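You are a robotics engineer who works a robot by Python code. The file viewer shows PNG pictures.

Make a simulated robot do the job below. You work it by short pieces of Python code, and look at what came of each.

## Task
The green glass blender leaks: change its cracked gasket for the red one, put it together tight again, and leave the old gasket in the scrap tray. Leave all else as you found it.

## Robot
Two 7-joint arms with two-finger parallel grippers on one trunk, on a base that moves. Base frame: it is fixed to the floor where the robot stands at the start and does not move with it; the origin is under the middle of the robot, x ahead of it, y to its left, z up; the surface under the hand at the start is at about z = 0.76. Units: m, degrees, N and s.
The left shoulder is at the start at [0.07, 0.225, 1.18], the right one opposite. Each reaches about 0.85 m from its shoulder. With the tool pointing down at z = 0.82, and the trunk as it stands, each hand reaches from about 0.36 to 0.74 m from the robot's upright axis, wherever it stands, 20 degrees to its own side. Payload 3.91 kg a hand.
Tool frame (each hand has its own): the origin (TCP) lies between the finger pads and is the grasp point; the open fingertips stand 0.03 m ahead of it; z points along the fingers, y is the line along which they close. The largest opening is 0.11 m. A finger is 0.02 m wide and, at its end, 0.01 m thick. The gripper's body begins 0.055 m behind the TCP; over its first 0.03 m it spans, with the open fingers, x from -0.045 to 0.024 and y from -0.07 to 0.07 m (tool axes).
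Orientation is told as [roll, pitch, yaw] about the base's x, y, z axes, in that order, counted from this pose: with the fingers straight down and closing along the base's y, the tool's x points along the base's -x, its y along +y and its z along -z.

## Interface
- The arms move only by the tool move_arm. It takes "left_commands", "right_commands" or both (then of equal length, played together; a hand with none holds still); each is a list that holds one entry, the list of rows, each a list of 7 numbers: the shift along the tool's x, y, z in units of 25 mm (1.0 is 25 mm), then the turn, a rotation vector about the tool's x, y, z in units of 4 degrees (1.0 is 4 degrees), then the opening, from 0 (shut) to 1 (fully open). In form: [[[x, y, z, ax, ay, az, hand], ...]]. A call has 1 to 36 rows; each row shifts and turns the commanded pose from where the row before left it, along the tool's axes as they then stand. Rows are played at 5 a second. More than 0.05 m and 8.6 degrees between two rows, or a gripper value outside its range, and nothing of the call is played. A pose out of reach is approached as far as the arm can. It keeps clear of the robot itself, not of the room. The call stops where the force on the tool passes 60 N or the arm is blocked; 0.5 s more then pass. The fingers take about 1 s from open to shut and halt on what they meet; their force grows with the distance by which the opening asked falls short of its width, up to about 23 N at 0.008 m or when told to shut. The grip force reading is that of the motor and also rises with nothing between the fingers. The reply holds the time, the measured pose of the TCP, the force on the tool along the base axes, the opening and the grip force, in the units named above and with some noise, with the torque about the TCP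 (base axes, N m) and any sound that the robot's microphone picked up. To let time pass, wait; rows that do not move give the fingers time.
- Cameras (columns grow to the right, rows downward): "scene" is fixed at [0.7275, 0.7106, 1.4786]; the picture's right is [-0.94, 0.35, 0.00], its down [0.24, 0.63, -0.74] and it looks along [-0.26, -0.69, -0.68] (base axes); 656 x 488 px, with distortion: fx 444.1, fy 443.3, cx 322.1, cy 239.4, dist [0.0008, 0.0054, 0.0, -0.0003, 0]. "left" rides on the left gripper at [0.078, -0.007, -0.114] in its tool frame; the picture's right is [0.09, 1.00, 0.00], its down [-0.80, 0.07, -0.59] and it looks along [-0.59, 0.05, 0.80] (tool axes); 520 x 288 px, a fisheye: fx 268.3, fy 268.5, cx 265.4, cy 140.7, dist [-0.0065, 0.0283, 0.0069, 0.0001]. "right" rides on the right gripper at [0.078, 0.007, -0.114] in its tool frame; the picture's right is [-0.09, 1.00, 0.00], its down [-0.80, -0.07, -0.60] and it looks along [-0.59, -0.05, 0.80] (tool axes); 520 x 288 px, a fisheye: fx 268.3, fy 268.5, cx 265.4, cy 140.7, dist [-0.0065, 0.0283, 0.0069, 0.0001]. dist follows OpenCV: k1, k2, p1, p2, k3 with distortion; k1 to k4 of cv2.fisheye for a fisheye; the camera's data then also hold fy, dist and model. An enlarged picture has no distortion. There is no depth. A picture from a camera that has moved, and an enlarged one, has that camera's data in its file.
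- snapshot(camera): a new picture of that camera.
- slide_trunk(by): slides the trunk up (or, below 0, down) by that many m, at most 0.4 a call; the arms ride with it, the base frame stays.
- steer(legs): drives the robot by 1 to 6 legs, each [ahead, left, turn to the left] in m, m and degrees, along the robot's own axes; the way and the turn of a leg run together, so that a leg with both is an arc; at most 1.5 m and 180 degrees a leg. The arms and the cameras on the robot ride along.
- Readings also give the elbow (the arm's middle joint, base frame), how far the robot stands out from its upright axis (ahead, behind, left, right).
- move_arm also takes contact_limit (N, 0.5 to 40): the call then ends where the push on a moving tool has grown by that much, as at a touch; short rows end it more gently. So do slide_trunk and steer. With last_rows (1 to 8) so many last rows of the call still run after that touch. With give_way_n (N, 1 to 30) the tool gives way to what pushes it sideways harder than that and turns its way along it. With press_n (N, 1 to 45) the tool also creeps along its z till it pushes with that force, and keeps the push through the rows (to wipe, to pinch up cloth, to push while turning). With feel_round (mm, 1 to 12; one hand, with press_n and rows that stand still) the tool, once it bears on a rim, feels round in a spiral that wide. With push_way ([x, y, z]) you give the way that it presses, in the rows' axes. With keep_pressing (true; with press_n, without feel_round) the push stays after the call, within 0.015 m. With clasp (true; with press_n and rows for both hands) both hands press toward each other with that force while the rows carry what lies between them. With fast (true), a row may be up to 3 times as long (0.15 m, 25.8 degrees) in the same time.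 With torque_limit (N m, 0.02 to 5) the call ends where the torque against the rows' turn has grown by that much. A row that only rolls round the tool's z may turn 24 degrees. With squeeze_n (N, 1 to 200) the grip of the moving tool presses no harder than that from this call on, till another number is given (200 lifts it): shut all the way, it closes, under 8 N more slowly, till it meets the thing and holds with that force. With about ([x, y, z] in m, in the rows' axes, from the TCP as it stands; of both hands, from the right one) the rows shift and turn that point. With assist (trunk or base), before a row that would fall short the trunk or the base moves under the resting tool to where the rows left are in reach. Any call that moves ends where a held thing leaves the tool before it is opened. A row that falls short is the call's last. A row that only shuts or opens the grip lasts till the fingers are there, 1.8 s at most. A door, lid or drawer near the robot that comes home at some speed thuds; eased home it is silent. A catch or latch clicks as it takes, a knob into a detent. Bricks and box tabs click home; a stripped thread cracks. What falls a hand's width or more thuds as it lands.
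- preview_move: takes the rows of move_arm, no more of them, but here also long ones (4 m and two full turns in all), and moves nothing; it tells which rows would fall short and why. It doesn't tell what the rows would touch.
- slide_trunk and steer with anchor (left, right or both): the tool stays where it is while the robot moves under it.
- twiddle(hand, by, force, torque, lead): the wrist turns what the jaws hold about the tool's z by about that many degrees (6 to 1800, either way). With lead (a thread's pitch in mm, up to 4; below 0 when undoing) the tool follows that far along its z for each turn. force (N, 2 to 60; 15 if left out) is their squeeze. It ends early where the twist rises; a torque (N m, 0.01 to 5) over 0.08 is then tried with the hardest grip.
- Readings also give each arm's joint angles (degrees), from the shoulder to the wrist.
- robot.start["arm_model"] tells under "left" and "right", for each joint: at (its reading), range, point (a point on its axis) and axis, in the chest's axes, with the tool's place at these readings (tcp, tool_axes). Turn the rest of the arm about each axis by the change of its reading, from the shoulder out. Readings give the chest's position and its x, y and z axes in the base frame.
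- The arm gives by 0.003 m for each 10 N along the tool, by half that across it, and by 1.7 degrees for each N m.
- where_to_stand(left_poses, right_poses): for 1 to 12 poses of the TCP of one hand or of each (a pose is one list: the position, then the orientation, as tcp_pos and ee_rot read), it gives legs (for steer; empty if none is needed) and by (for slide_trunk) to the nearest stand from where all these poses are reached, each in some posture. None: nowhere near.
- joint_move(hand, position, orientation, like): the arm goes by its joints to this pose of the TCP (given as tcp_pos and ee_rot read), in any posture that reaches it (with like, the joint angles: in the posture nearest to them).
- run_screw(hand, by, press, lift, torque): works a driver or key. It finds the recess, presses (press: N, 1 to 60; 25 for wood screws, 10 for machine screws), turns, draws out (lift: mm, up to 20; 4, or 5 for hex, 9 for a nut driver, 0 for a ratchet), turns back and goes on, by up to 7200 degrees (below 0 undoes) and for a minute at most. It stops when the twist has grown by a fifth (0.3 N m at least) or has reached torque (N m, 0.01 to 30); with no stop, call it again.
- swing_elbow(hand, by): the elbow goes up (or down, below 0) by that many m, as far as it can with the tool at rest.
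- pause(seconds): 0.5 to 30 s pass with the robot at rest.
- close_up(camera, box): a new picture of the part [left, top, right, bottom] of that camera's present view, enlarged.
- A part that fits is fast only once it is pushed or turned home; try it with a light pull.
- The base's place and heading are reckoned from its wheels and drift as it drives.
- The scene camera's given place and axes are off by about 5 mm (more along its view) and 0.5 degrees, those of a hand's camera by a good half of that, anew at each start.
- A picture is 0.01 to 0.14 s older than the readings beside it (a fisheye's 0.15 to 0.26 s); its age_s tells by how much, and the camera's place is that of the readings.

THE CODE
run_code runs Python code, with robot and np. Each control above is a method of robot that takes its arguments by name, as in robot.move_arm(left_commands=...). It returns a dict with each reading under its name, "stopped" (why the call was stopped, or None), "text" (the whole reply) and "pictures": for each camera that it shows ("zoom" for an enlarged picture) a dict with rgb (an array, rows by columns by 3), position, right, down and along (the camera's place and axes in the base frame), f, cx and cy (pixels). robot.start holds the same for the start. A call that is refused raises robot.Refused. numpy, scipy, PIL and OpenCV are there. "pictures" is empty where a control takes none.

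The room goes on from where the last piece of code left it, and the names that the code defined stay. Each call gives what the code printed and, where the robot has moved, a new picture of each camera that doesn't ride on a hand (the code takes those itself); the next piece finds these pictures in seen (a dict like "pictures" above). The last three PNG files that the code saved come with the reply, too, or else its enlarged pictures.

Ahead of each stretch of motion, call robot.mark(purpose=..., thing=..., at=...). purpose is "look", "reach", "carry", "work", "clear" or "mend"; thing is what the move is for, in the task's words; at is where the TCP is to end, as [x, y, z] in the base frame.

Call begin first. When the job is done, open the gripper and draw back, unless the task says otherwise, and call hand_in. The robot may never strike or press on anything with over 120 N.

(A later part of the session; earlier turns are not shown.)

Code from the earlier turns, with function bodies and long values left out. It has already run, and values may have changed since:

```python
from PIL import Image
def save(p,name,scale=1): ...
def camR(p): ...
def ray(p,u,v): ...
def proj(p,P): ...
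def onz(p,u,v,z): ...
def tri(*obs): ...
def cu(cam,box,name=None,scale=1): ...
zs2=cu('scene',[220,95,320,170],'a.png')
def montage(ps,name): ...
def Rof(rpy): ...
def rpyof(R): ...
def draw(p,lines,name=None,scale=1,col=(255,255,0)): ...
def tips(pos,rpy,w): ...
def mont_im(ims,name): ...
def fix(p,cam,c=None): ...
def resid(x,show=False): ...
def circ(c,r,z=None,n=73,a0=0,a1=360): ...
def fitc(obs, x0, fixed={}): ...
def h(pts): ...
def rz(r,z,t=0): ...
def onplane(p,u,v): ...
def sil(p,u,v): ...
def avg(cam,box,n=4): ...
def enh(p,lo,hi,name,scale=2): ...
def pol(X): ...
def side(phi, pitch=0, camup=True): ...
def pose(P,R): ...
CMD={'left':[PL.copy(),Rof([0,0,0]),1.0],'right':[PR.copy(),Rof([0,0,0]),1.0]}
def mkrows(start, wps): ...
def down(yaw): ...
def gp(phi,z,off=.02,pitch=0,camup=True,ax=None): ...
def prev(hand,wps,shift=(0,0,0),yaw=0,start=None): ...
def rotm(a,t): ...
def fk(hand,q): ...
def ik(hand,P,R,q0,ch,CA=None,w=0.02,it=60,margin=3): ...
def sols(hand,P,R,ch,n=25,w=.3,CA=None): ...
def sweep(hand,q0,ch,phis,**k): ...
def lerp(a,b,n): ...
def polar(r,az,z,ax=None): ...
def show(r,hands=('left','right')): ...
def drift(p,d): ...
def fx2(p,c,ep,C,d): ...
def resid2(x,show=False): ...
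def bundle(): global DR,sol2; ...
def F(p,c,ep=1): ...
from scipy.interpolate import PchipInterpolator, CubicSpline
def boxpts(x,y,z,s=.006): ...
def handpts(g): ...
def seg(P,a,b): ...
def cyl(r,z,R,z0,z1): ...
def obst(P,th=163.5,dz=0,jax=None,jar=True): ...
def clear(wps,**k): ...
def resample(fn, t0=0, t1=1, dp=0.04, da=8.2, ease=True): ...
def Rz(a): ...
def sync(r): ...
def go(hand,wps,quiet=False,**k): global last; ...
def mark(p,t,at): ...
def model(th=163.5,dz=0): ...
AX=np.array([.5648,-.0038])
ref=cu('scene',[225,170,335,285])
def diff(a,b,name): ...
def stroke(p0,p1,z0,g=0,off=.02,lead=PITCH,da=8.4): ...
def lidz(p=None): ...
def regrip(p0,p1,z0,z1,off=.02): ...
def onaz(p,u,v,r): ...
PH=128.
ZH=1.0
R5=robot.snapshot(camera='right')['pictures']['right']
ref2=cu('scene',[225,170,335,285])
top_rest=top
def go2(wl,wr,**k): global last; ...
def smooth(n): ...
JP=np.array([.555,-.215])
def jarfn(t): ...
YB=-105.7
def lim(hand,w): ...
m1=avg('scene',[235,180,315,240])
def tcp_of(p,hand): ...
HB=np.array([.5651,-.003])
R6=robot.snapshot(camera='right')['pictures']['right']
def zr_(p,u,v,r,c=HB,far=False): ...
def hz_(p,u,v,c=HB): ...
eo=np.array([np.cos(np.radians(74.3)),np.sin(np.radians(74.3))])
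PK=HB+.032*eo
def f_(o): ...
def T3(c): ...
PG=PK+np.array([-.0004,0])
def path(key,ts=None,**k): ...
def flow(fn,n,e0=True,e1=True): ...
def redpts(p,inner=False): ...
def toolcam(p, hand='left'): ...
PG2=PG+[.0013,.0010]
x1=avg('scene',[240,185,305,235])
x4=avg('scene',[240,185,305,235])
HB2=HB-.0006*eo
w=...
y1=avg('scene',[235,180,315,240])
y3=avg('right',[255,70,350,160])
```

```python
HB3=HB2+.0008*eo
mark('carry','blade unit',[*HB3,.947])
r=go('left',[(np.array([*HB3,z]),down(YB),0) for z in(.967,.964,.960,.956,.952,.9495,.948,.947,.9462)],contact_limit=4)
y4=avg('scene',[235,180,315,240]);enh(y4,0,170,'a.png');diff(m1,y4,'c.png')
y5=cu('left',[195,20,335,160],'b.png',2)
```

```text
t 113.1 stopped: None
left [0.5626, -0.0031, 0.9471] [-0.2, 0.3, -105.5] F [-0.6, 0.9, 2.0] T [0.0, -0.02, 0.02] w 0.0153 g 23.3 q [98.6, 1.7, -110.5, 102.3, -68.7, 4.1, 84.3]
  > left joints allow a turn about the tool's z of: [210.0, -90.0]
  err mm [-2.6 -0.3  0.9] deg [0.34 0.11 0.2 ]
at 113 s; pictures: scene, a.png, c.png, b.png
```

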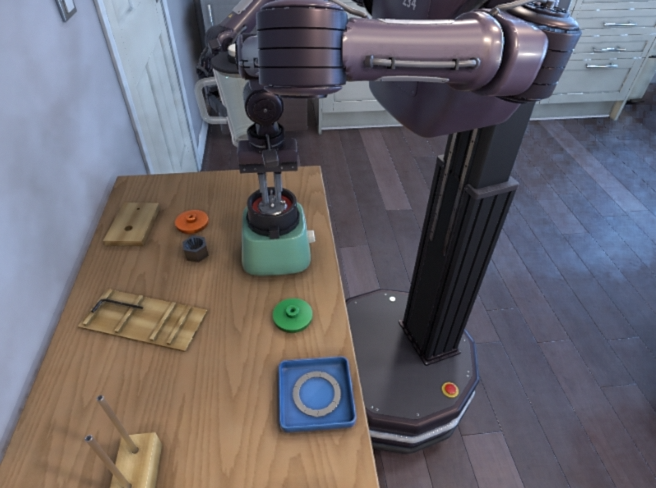

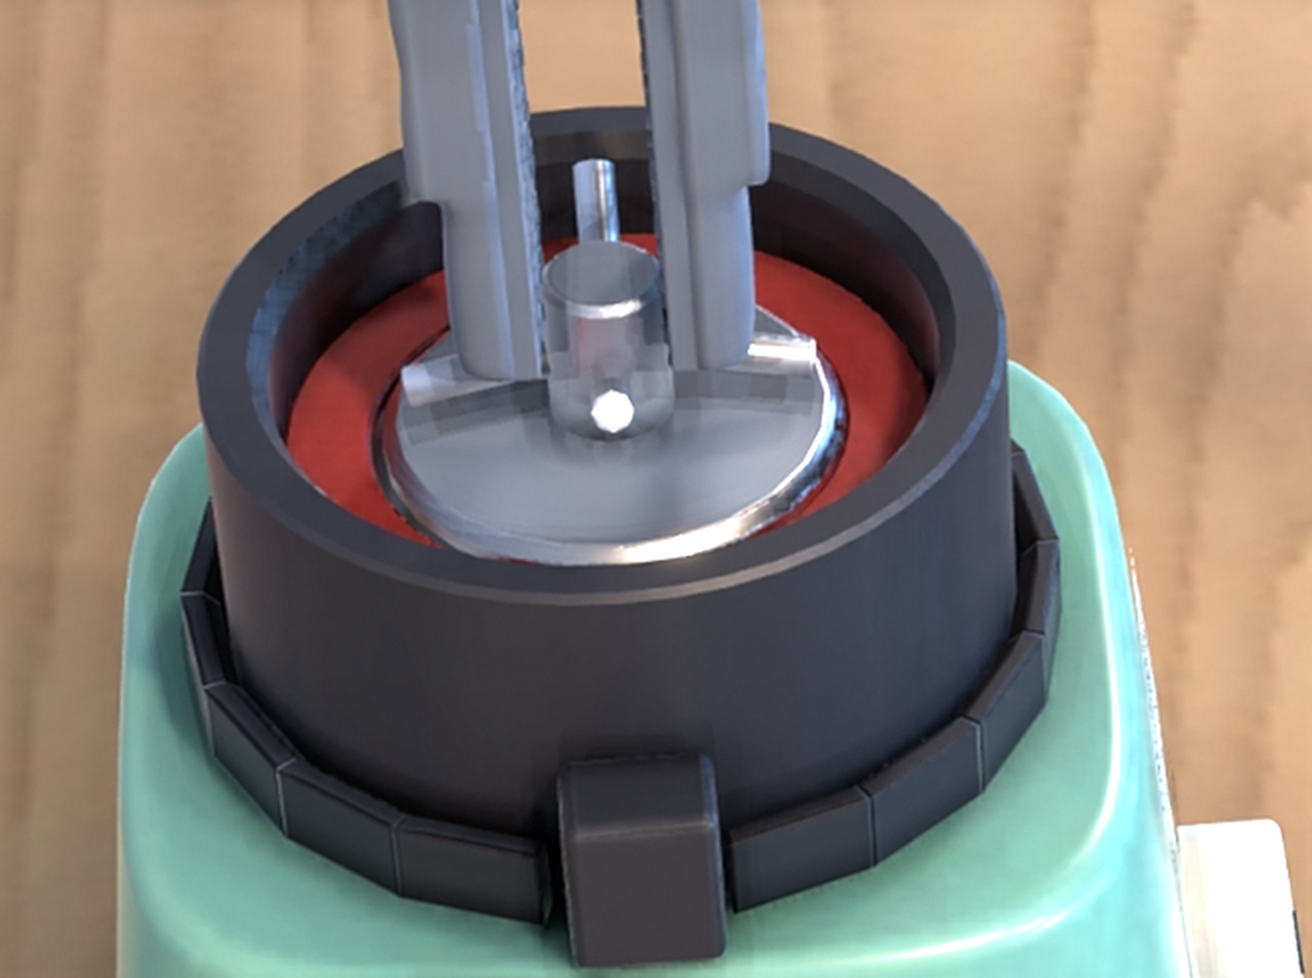

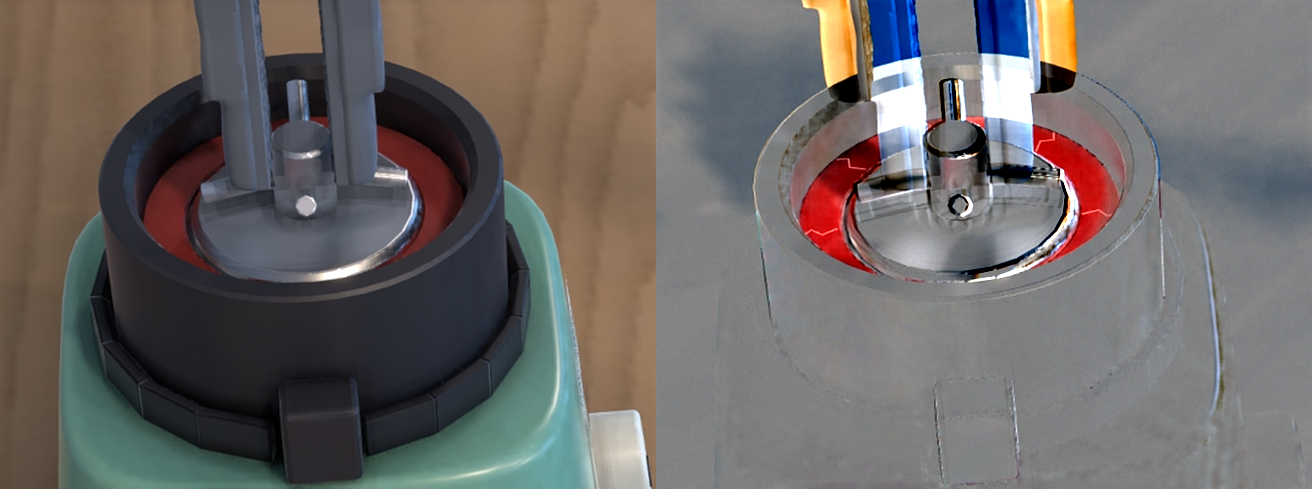

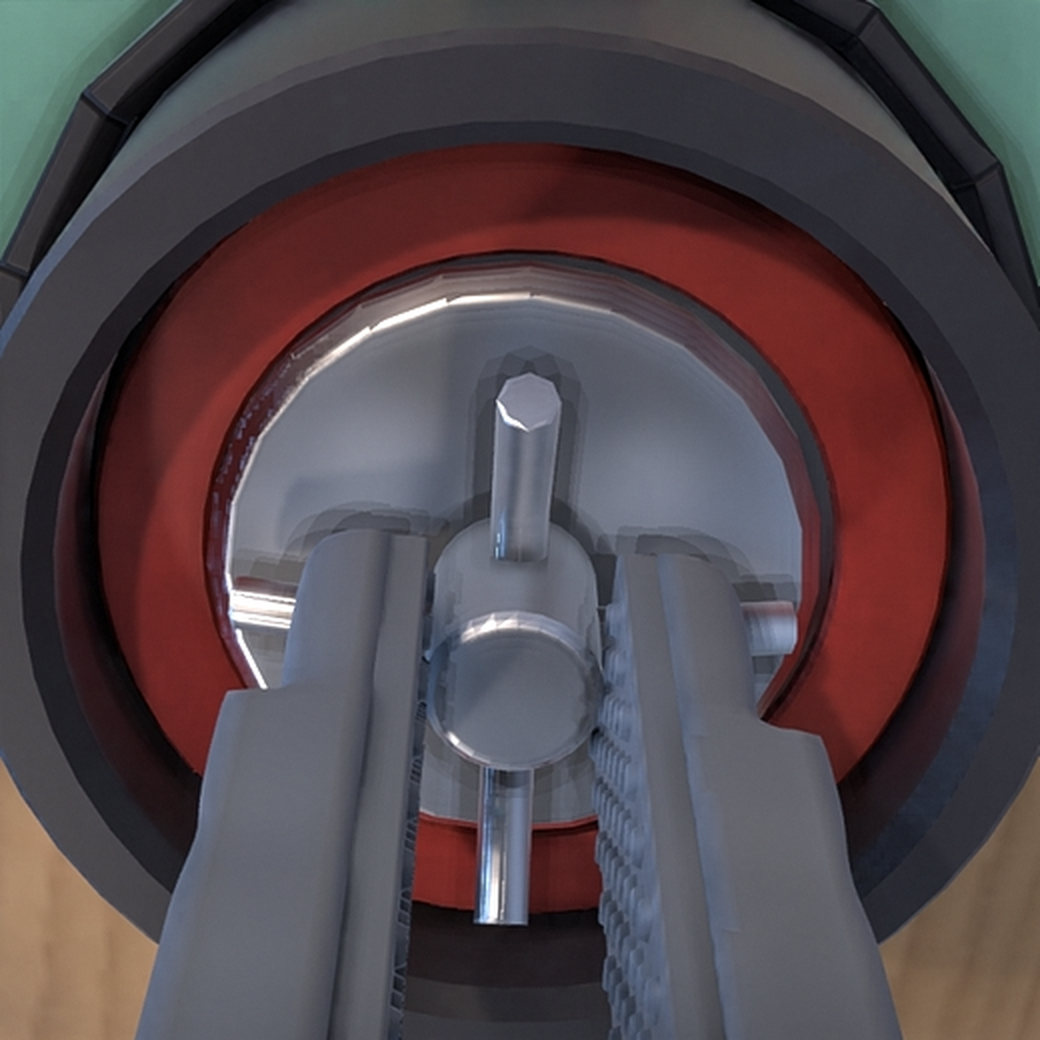

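```python
mark('clear','blade unit',[.52,.29,1.0])
r=go('left',[(np.array([*HB3,.9465]),down(YB),.3)],quiet=True)
fn=path([[*HB3,.9465,YB,.3],[*HB3,.975,YB,.36],[.56,.04,1.0,YB,.55],[.54,.17,1.01,YB,.85],[.52,.29,1.01,YB,1]])
wl=flow(fn,18)
AJ=AX+[-.001,0]
keyB=np.array([[*JP,100,ZH+.035],[.56,-.12,113,ZH+.046],[AJ[0],AJ[1]-.03,PH-3,ZH+.044],[*AJ,PH,ZH+.032],[*AJ,PH,ZH+.014]])
spB=PchipInterpolator([0,.33,.62,.8,1],keyB)
tb=[0]*4+list(smooth(20));wr=[(*gp(spB(t)[2],spB(t)[3],.015,ax=spB(t)[:2]),0) for t in tb]
wl2=wl+[wl[-1]]*(len(wr)-len(wl))
print(clear(wl2,th=[spB(t)[2]-101 for t in tb],dz=[spB(t)[3]-ZH+.0074 for t in tb],jax=[spB(t)[:2] for t in tb]),lim('left',wl),lim('right',wr))
print([(round(float(np.linalg.norm(spB(t)[:2]-AX)),3),round(float(spB(t)[3]-ZH+.9064),3)) for t in tb[10:]])
print(robot.preview_move(left_commands=[mkrows(CMD['left'],wl2)],right_commands=[mkrows(CMD['right'],wr)])['text'])
```

```text
{('fing', 'collar'): (0.0065, 0)} (np.float64(0.0277), np.float64(0.0)) (np.float64(0.0246), np.float64(3.48))
[(0.13, 0.952), (0.11, 0.952), (0.086, 0.952), (0.062, 0.952), (0.041, 0.951), (0.024, 0.95), (0.009, 0.945), (0.001, 0.94), (0.001, 0.935), (0.001, 0.93), (0.001, 0.926), (0.001, 0.923), (0.001, 0.921), (0.001, 0.92)]
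every row is in reach
at 114 s; pictures: scene
```

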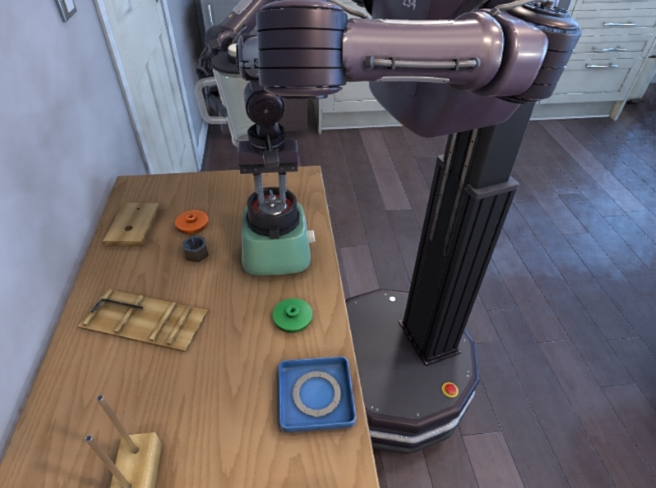

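```python
R7=robot.snapshot(camera='right')['pictures']['right']
a=np.concatenate([R5['rgb'],R6['rgb'],R7['rgb'],np.clip(128+3*(R7['rgb'].astype(float)-R6['rgb']),0,255)],0).astype('uint8')
im=Image.fromarray(np.concatenate([a[:576],a[576:]],1));im.save('a.png')
```

```text
at 114 s; pictures: a.png
```

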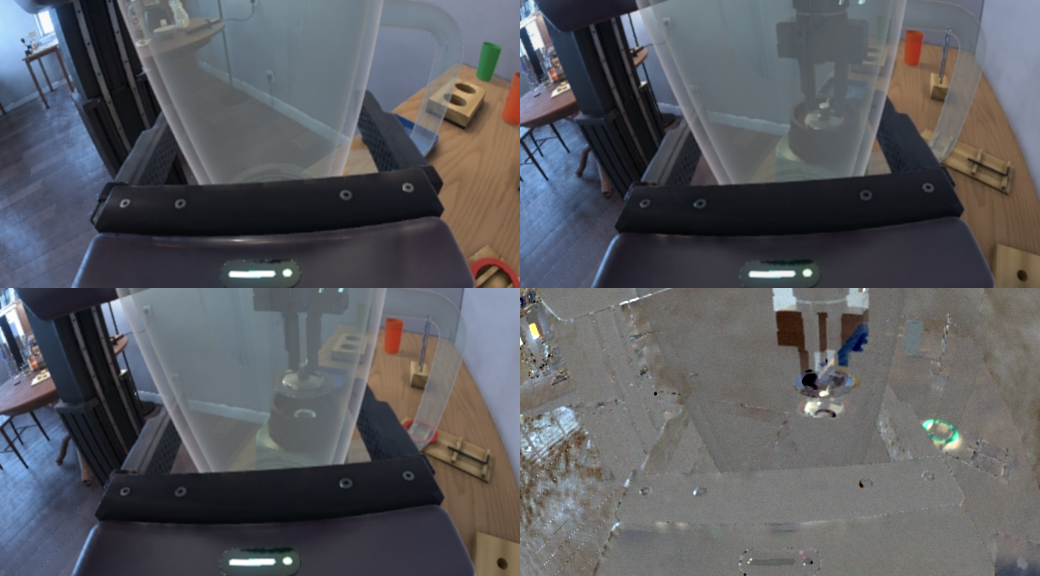

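```python
mark('carry','blender jar',gp(PH,ZH,.015)[0])
r=go2(wl,wr)
j1=avg('scene',[235,165,315,235]);enh(j1,0,170,'a.png')
now=cu('scene',[225,170,335,285]);top=cu('scene',[220,85,320,160],'b.png')
L5=robot.snapshot(camera='left')['pictures']['left'];save(L5,'c.png',2)
```

```text
t 119.7 stopped: None
left [0.5184, 0.289, 1.0103] [-0.1, -0.2, -105.7] F [0.4, 1.0, 0.7] T [0.0, -0.01, 0.02] w 0.1085 g 0.0 q [120.4, 66.2, -124.9, 140.4, -76.5, 2.4, 55.2]
right [0.5725, -0.0148, 1.0127] [-13.8, 89.6, -66.1] F [-0.8, -0.2, -11.1] T [-0.19, -0.03, 0.0] w 0.1018 g 22.7 q [80.0, 45.3, -117.7, 91.5, -13.1, 78.7, -138.5]
  > left joints allow a turn about the tool's z of: [230.0, -110.0]
  > right joints allow a turn about the tool's z of: [360.0, -90.0]
  left err mm [-1.6 -1.   0.3] deg [-0.17  0.15 -0.  ]
  right err mm [-0.5  0.8 -1.3] deg [-0.37 -0.16 -0.3 ]
at 120 s; pictures: scene, a.png, b.png, c.png
```

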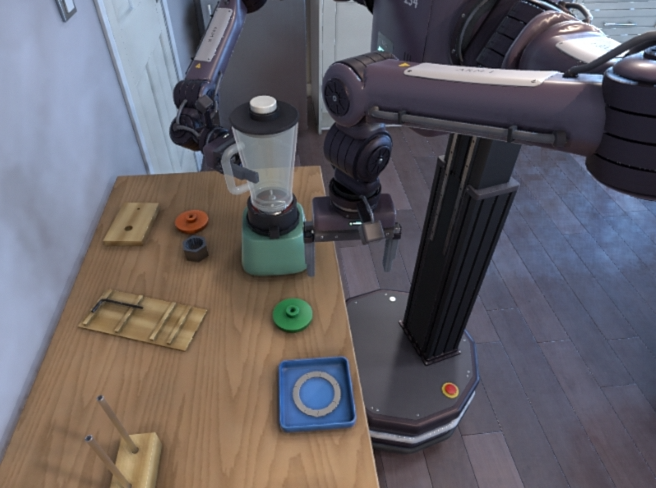

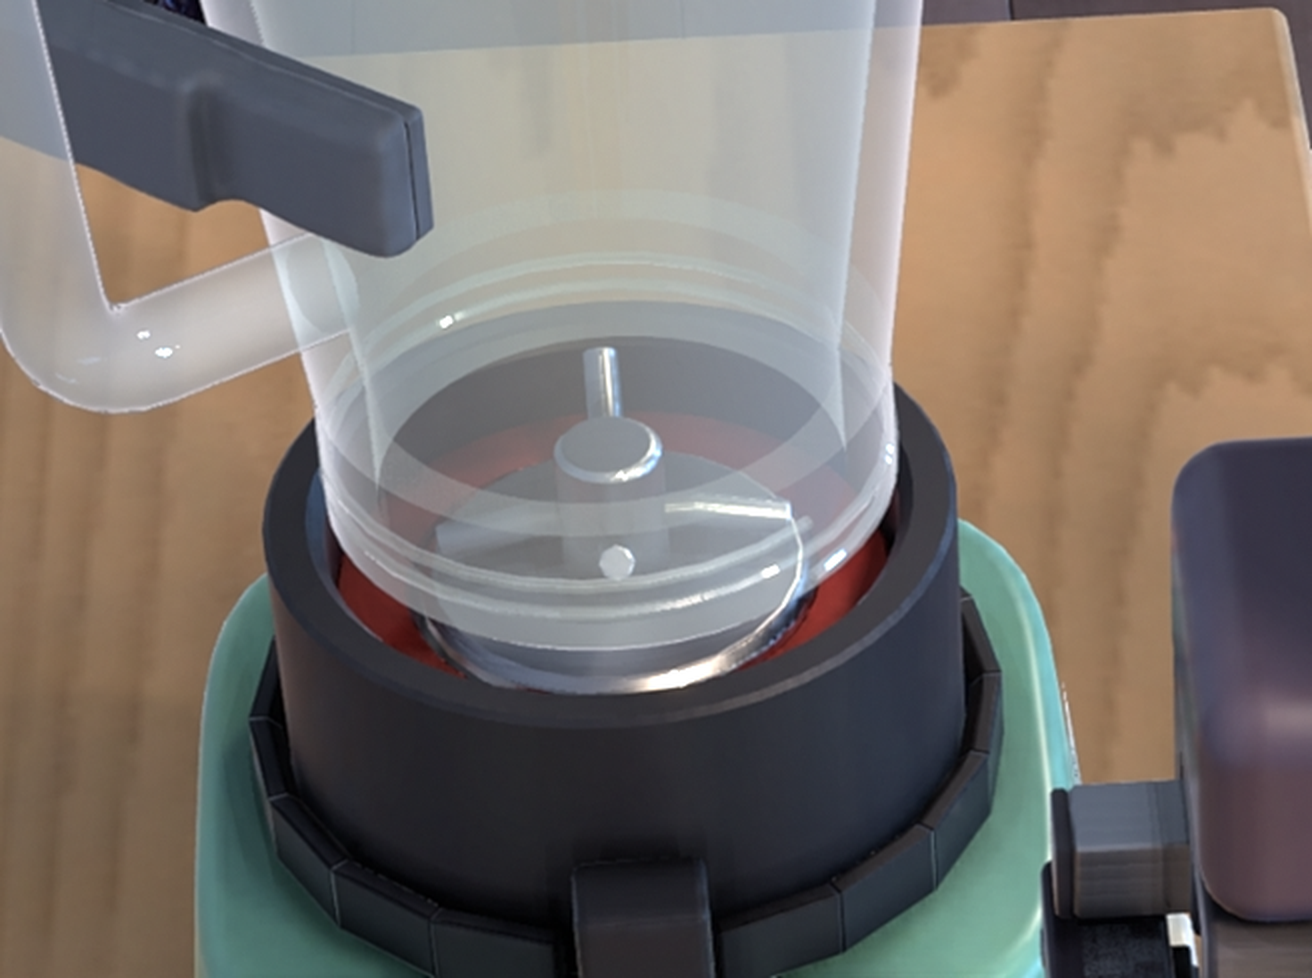

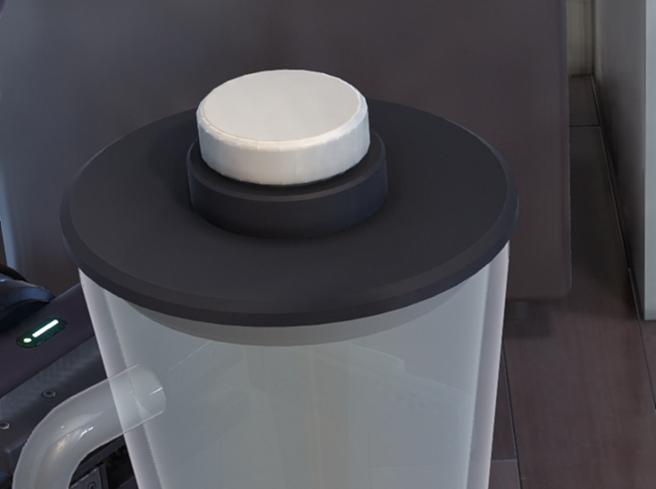

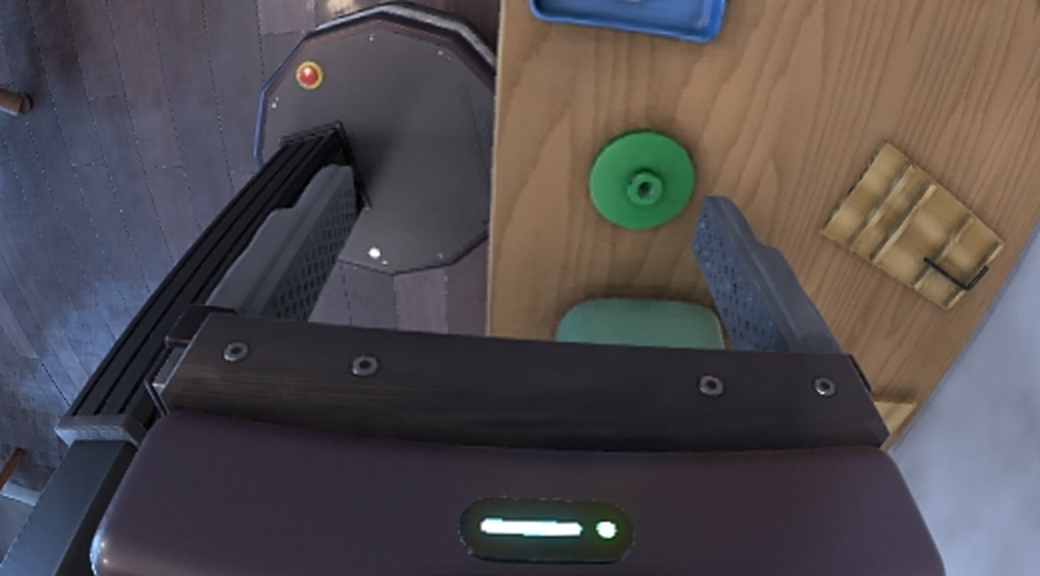

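```python
mark('carry','blender jar',gp(PH,ZH,.015)[0])
r=go('right',[(*gp(PH,ZH+z,.015,ax=AJ),0) for z in(.011,.008,.005,.0025,.001,0,-.001)],contact_limit=9)
top=cu('scene',[220,95,320,170]);diff(top_rest,top,'b.png');print('rise',lidz(top))
now=cu('scene',[225,170,335,285]);diff(ref2,now,'a.png')
```

```text
t 121.8 stopped: stopped in row 7 (right hand): the force on the tool changed by as much as was asked; the commanded pose now lies on the row's line, as far along as the tool got
right [0.5727, -0.0153, 0.9995] [32.6, 89.8, -19.4] F [-0.4, -0.7, -6.7] T [-0.05, -0.06, 0.03] w 0.1018 g 23.0 q [78.9, 44.0, -118.5, 89.6, -12.3, 79.3, -139.4]
  > right joints allow a turn about the tool's z of: [360.0, -90.0]
  > stopped in row 7 (right hand): the force on the tool changed by as much as was asked; the commanded pose now lies on the row's line, as far along as the tool got
  err mm [-0.3  0.3  0.5] deg [-0.07 -0.19 -0.  ]
rise 7.21
at 122 s; pictures: scene, b.png, a.png
```

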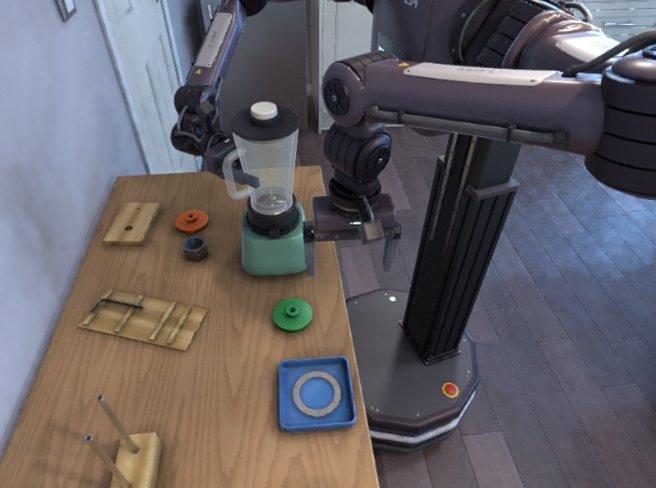

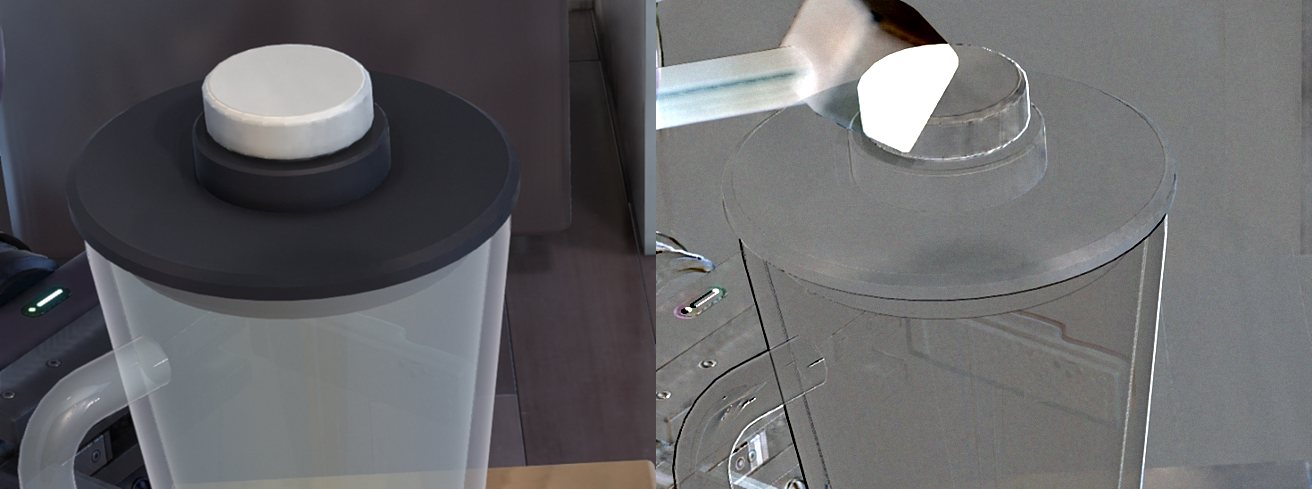

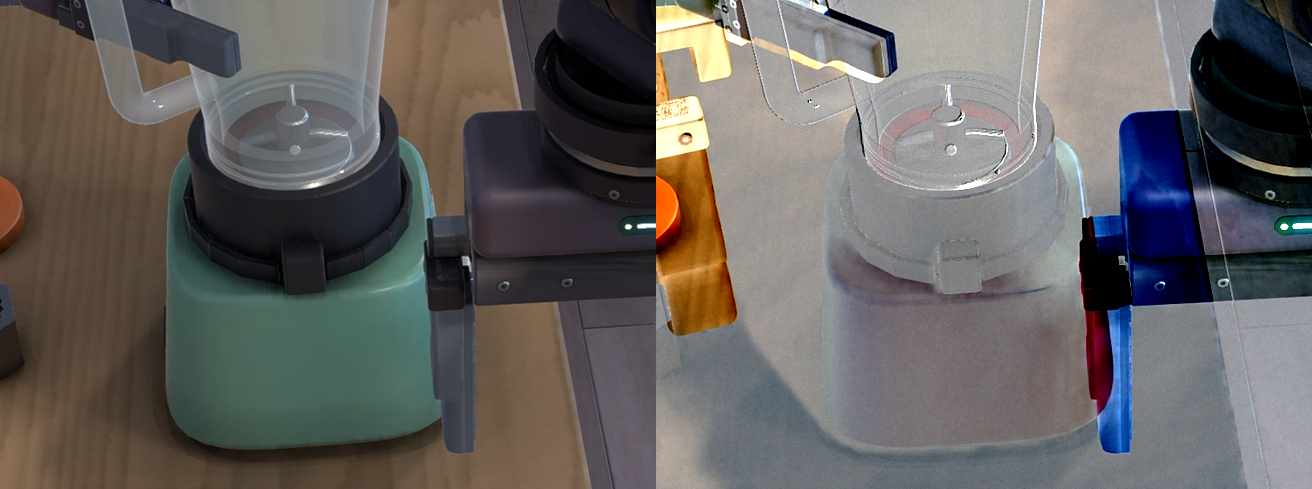

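```python
CMD['right']=[*gp(PH,.9995,.015,ax=AJ),0.]
for pe in(20,10,5,0,-4):
    ws=resample(lambda t:(*gp(PH+(pe-PH)*t,.9995-.002*min(1,t*10)-(PH-pe)*t/360*.0045,.015,ax=AJ+(AX+[-.0004,-.0003]-AJ)*t),0),da=7)
    print(pe,prev('right',ws)['text'][:150])
```

```text
20 every row is in reach
10 right hand would fall short: row 18 (row 18: joint 5, 7 at its end (1 is at the shoulder); short by 0.001 m and 4.0 degrees; another posture of the ar
5 right hand would fall short: row 18 (row 18: joint 5, 7 at its end (1 is at the shoulder); short by 0.002 m and 5.0 degrees; another posture of the ar
0 right hand would fall short: row 18, 19 (row 18: joint 5, 7 at its end (1 is at the shoulder); short by 0.001 m and 4.0 degrees; another posture of th
-4 right hand would fall short: row 18, 19 (row 18: joint 5, 7 at its end (1 is at the shoulder); short by 0.002 m and 7.0 degrees; another posture of th
at 122 s; pictures: scene
```

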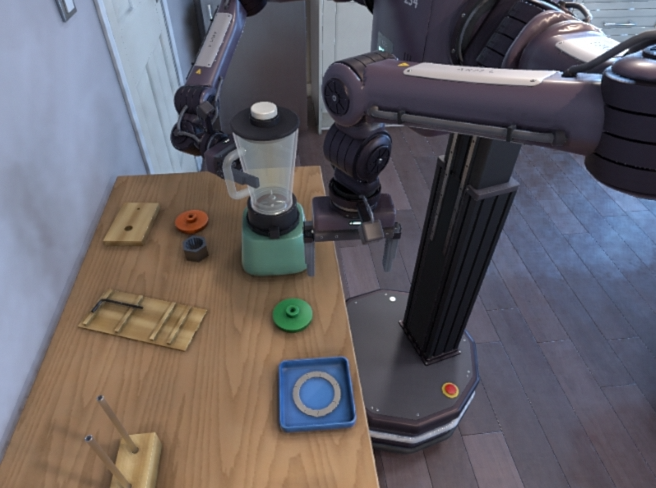

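```python
pe=20;AE=AX+[-.0004,-.0003]
ws=resample(lambda t:(*gp(PH+(pe-PH)*t,.9995-.002*min(1,t*10)-(PH-pe)*t/360*.0045,.015,ax=AJ+(AE-AJ)*t),0),da=6.5)
mark('work','blender jar',ws[-1][0])
r=go('right',ws,torque_limit=.6)
top=cu('scene',[220,95,320,170]);diff(zs2,top,'b.png');print('rise',lidz(top))
now=cu('scene',[225,170,335,285]);diff(ref,now,'a.png')
```

```text
t 125.7 stopped: None
right [0.5495, -0.0106, 0.9989] [114.3, 89.8, -45.9] F [3.7, -0.4, 5.9] T [-0.01, -0.07, -0.06] w 0.1018 g 22.7 q [14.7, 46.1, -100.9, 126.6, 76.5, -3.9, -168.1]
  > right joints allow a turn about the tool's z of: [340.0, 0.0]
  err mm [-0.8 -1.4  2.7] deg [-0.14 -0.14 -0.2 ]
rise 6.2
at 126 s; pictures: scene, b.png, a.png
```

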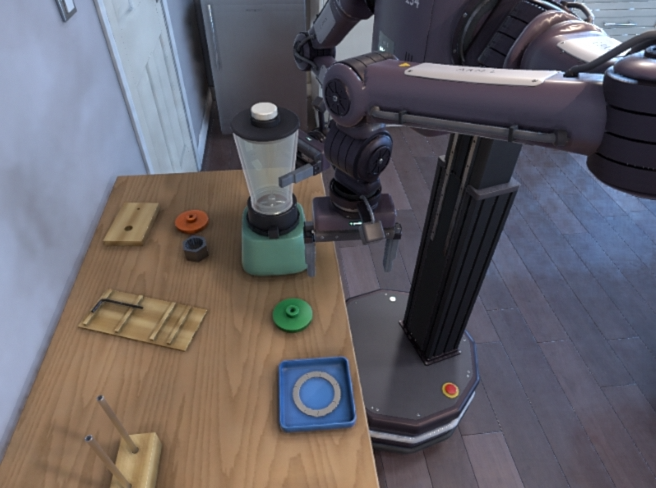

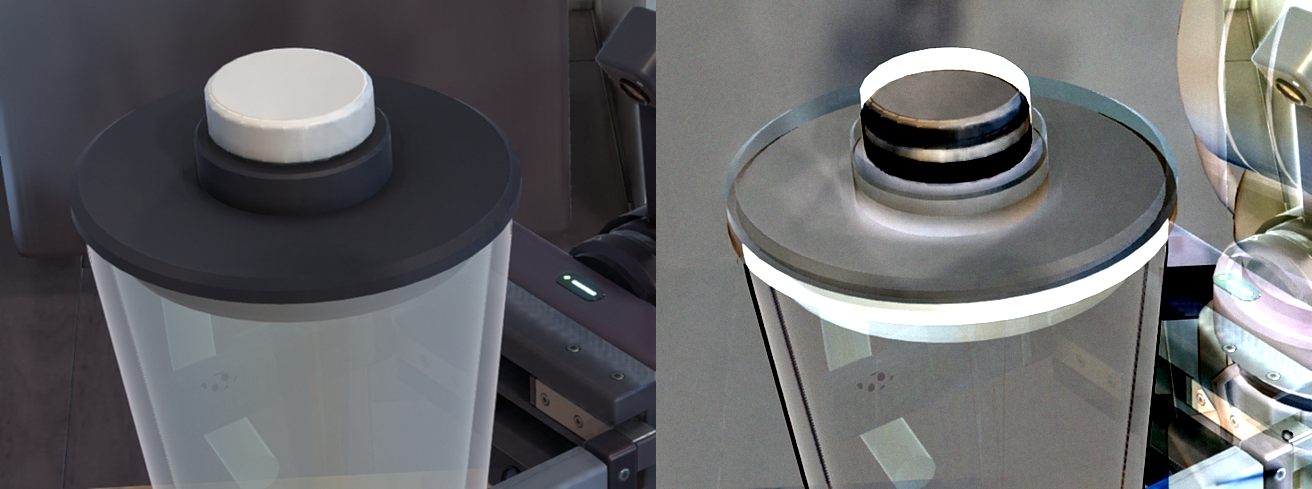

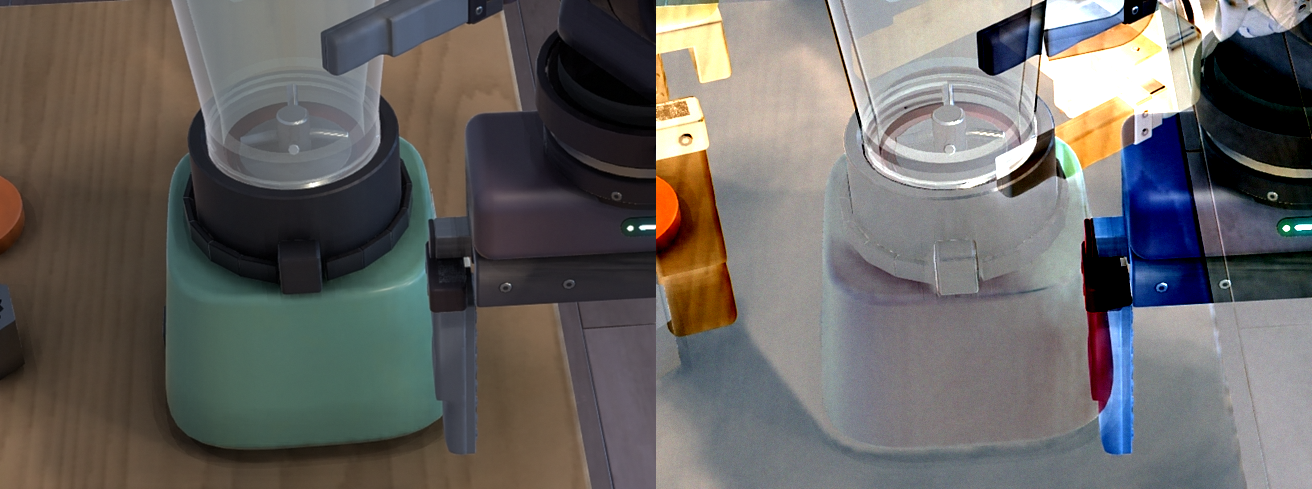

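```python
TH=280.
key=np.array([[20,.9965,.015],[22,.9965,.045],[28,.994,.074],[38,.975,.09],[48,.945,.092],[60,.931,.07],[80,.930,.035],[105,.930,.02],[145,.930,.02]])
sp=PchipInterpolator(np.linspace(0,1,len(key)),key)
w=[(*gp(20,.9965,.015,ax=AE),1)]+resample(lambda t:(*gp(*sp(t),ax=AE),1),dp=.017,da=8.2)
c=clear(w,th=TH,dz=.0062);print(len(w),c)
ws=stroke(145,15,.930);print(prev('right',w[::2]+[w[-1]]+ws[1::2])['text'][:200])
```

```text
22 {('fing', 'jar'): (0.0028, 0), ('fing', 'handle'): (0.005, 0), ('body', 'jar'): (0.0169, 0), ('fing', 'collar'): (0.0067, 18), ('body', 'base'): (0.012, 17), ('body', 'handle'): (0.0069, 16), ('body', 'collar'): (0.0109, 21), ('cam', 'handle'): (0.0159, 15)}
every row is in reach
at 126 s; pictures: scene
```

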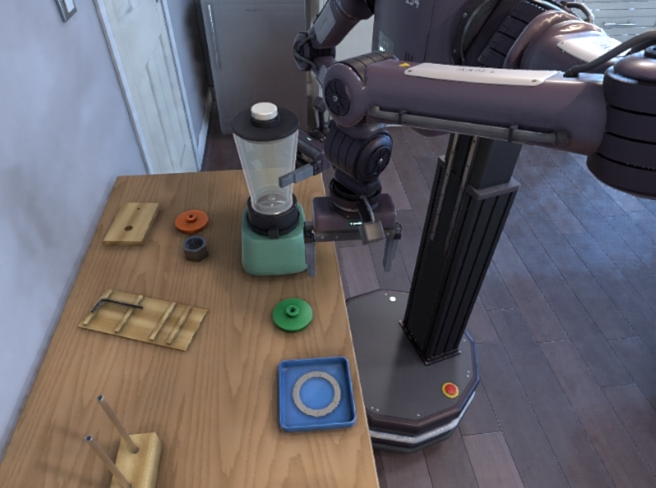

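```python
AX=AE.copy()
w=w[:1]+[(w[0][0]+[0,0,.0015],w[0][1],1)][:0]+w[1:]+[(*gp(145,.930),0)]
ws=stroke(145,15,.930,lead=.0056)
mark('work','blender jar',ws[-1][0])
r=go('right',w);top=cu('scene',[220,95,320,170]);print('rise',lidz(top))
if not r['stopped']:
    r=go('right',ws,torque_limit=.6)
    now=cu('scene',[225,170,335,285]);diff(ref,now,'a.png')
    top=cu('scene',[220,95,320,170]);diff(zs2,top,'b.png');print('rise',lidz(top))
```

```text
t 132.9 stopped: None
right [0.5798, -0.0148, 0.93] [-43.8, 89.8, -78.6] F [-2.0, -2.7, 1.2] T [0.03, -0.02, 0.0] w 0.0873 g 22.8 q [76.6, 22.0, -132.7, 65.3, -5.5, 97.1, -144.3]
  > right joints allow a turn about the tool's z of: [320.0, -30.0]
  err mm [-1.   0.8  0. ] deg [-0.2  -0.04  0.2 ]
rise 5.92
t 136.8 stopped: None
right [0.5458, -0.0095, 0.9263] [-67.7, 89.9, 127.2] F [0.5, 0.9, -1.0] T [0.18, 0.14, 0.09] w 0.0873 g 23.4 q [1.3, 38.3, -89.1, 111.3, 74.4, 2.9, -162.9]
  > right joints allow a turn about the tool's z of: [350.0, -10.0]
  err mm [ 0.7 -0.2 -1.7] deg [ 0.08  0.06 -0.1 ]
rise 4.25
at 137 s; pictures: scene, a.png, b.png
```

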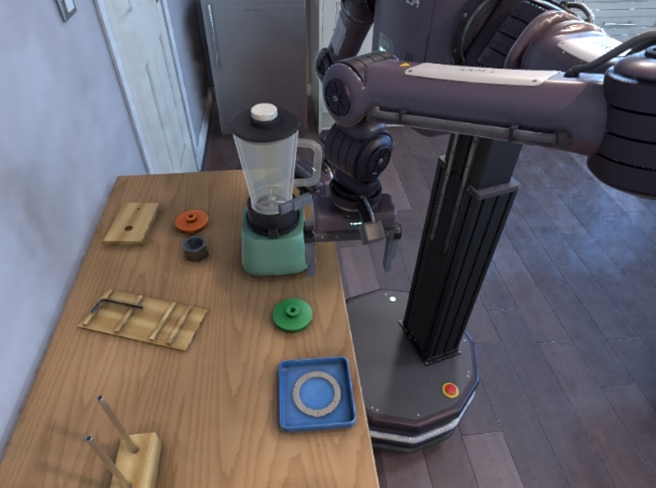

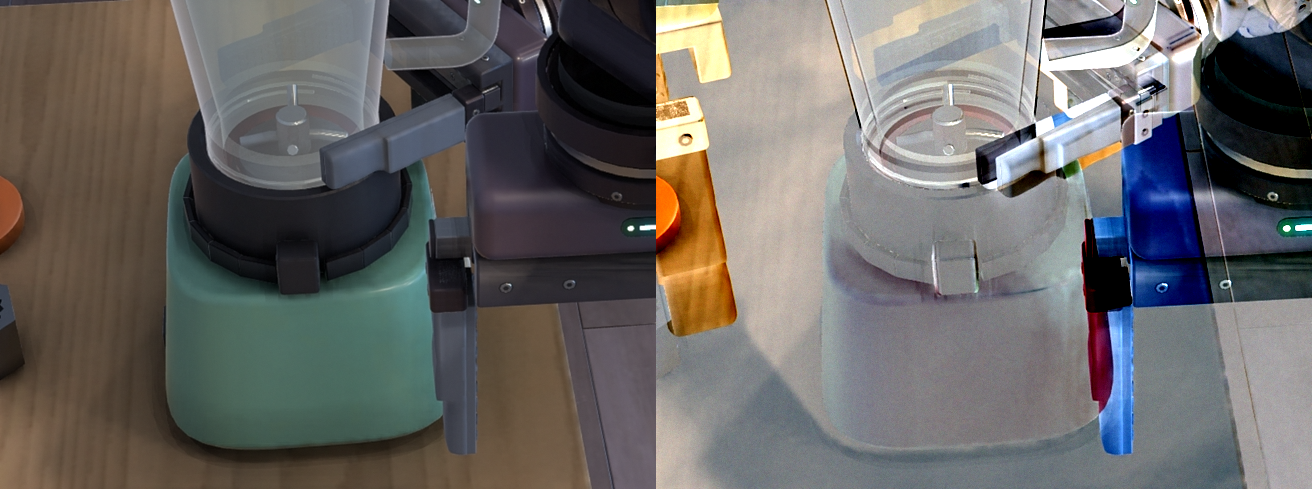

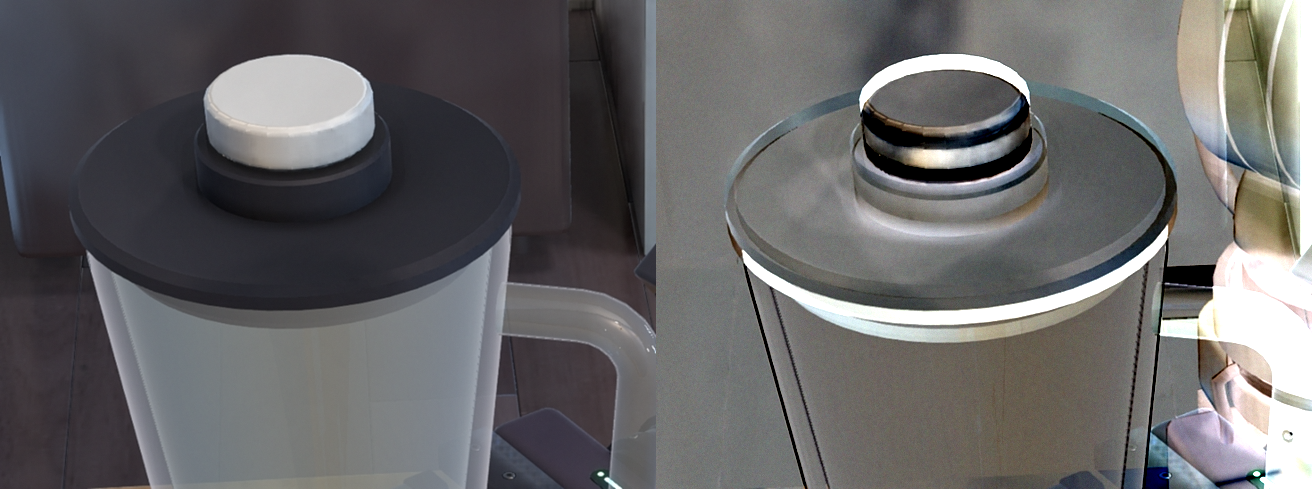

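```python
w=regrip(15,160,CMD['right'][0][2],.9285)
for pe in(0,2,4,6):
    ws=stroke(160,pe,.9285,lead=.0052);t=prev('right',w[::2]+ws[1::2]+[ws[-1]])['text'];print(pe,t[:120])
    if t.startswith('every'):break
assert t.startswith('every')
mark('work','blender jar',ws[-1][0])
r=go('right',w);top=cu('scene',[220,95,320,170]);print('rise',lidz(top))
if not r['stopped']:
    r=go('right',ws,torque_limit=.6)
    now=cu('scene',[225,170,335,285]);diff(ref,now,'a.png')
    top=cu('scene',[220,95,320,170]);diff(zs2,top,'b.png');print('rise',lidz(top))
```

```text
0 every row is in reach
t 142.8 stopped: None
right [0.5836, -0.011, 0.9279] [-43.7, 90.0, -63.3] F [-3.1, -3.1, 0.6] T [-0.01, -0.07, 0.09] w 0.0859 g 22.7 q [77.2, 10.0, -140.6, 54.9, 0.6, 109.3, -143.3]
  > right joints allow a turn about the tool's z of: [300.0, -10.0]
  err mm [ 0.4 -0.1 -0.6] deg [-0.  -0.   0.4]
rise 4.06
t 147.4 stopped: None
right [0.5444, -0.0026, 0.9258] [12.0, 89.8, -168.3] F [2.5, -1.0, 0.4] T [0.11, -0.1, -0.02] w 0.0859 g 22.9 q [-5.2, 24.2, -83.4, 104.4, 84.7, 3.5, -170.0]
  > right joints allow a turn about the tool's z of: [360.0, 0.0]
  err mm [ 0.   1.5 -0.4] deg [-0.04  0.2  -0.3 ]
rise 1.85
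at 147 s; pictures: scene, a.png, b.png
```

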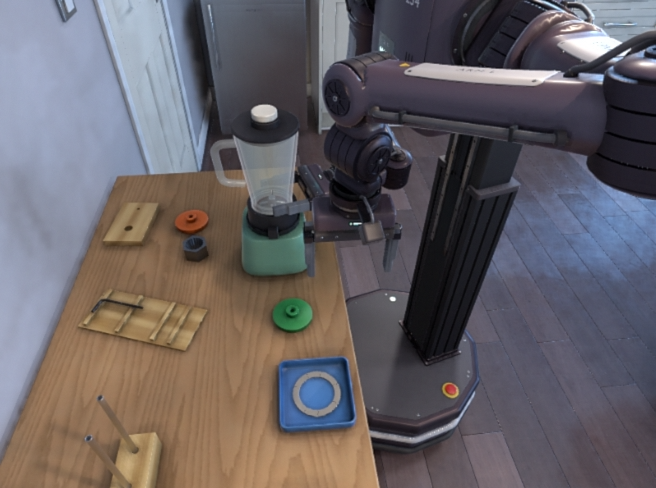

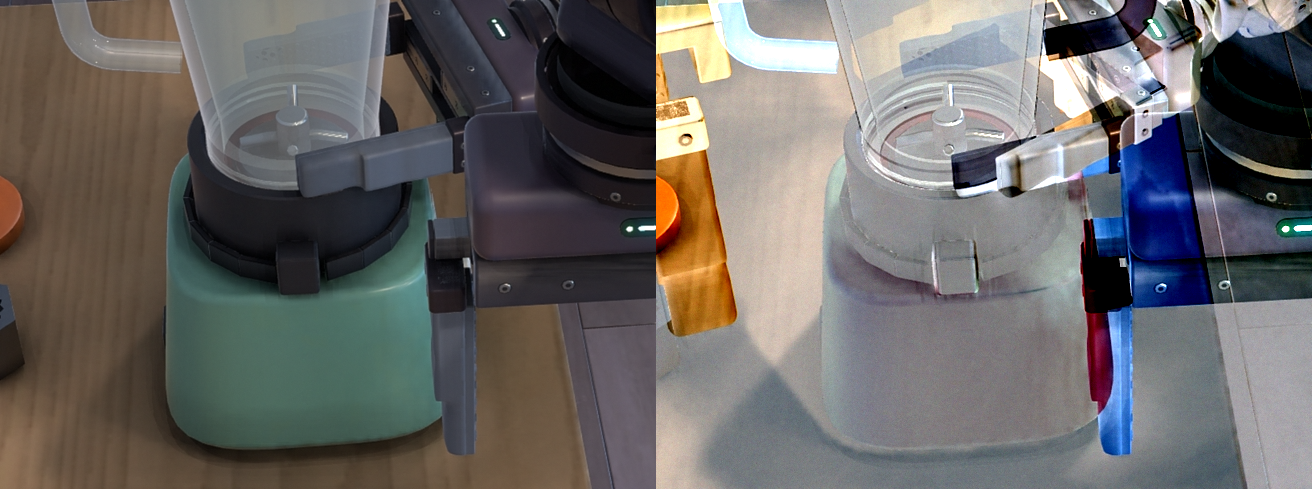

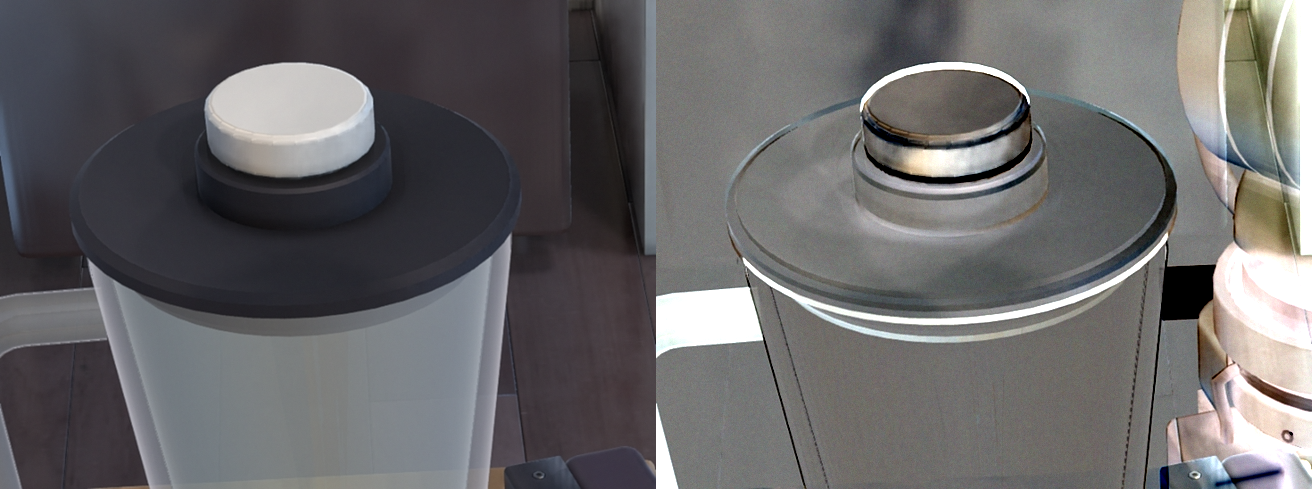

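```python
w=regrip(0,160,CMD['right'][0][2],.9272)
phs=[156,148,140,132,124,116,108,100,92,84,76,68,61,55,50,46,42,38,34,30,27,24,21,18,15,12,9,6,3,0]
def zf(ph): return .9272-(160-ph)/360*.0055
ws=[(*gp(ph,zf(ph)),0) for ph in phs]
print(prev('right',w[::2]+ws[1::2])['text'][:200])
mark('work','blender jar',gp(15,zf(15))[0])
r=go('right',w);top=cu('scene',[220,95,320,170]);print('rise',lidz(top))
def phi_of(r): R=Rof(r['right_ee_rot']);return np.degrees(np.arctan2(R[1,2],R[0,2]))
def tq(r):
    P=np.array(r['right_tcp_pos']);Fv=np.array(r['right_wrist_force']);return round(float(r['right_ft_torque'][2]+np.cross(P-[*AX,P[2]],Fv)[2]),2)
if not r['stopped']:
    r=go('right',ws,torque_limit=.5);print('phi',phi_of(r),'torque',tq(r))
    now=cu('scene',[225,170,335,285]);diff(ref,now,'a.png')
    top=cu('scene',[220,95,320,170]);diff(zs2,top,'b.png');print('rise',lidz(top))
```

```text
every row is in reach
t 154.1 stopped: None
right [0.5825, -0.0111, 0.9276] [-119.3, 89.8, -138.9] F [-0.9, -3.7, 3.5] T [0.04, 0.03, -0.01] w 0.0868 g 23.1 q [77.0, 9.4, -141.0, 54.2, -1.0, 109.6, -145.1]
  > right joints allow a turn about the tool's z of: [300.0, -10.0]
  err mm [-0.7 -0.2  0.4] deg [-0.13  0.15  0.4 ]
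rise 1.83
t 160.2 stopped: stopped in row 27 (right hand): the torque grew by the amount asked; the commanded pose is now the measured one
right [0.5445, -0.0078, 0.9257] [-13.0, 89.8, 178.9] F [0.1, 0.4, 1.0] T [0.05, 0.03, -0.04] w 0.0867 g 22.8 q [-0.9, 35.5, -87.3, 110.1, 76.2, 3.0, -164.8]
  > right joints allow a turn about the tool's z of: [350.0, -10.0]
  > stopped in row 27 (right hand): the torque grew by the amount asked; the commanded pose is now the measured one
  err mm [ 0.1 -3.7  0.9] deg [ 0.02  0.2  11.9 ]
phi 11.900076510563435 torque -0.05
rise -0.08
at 160 s; pictures: scene, a.png, b.png
```

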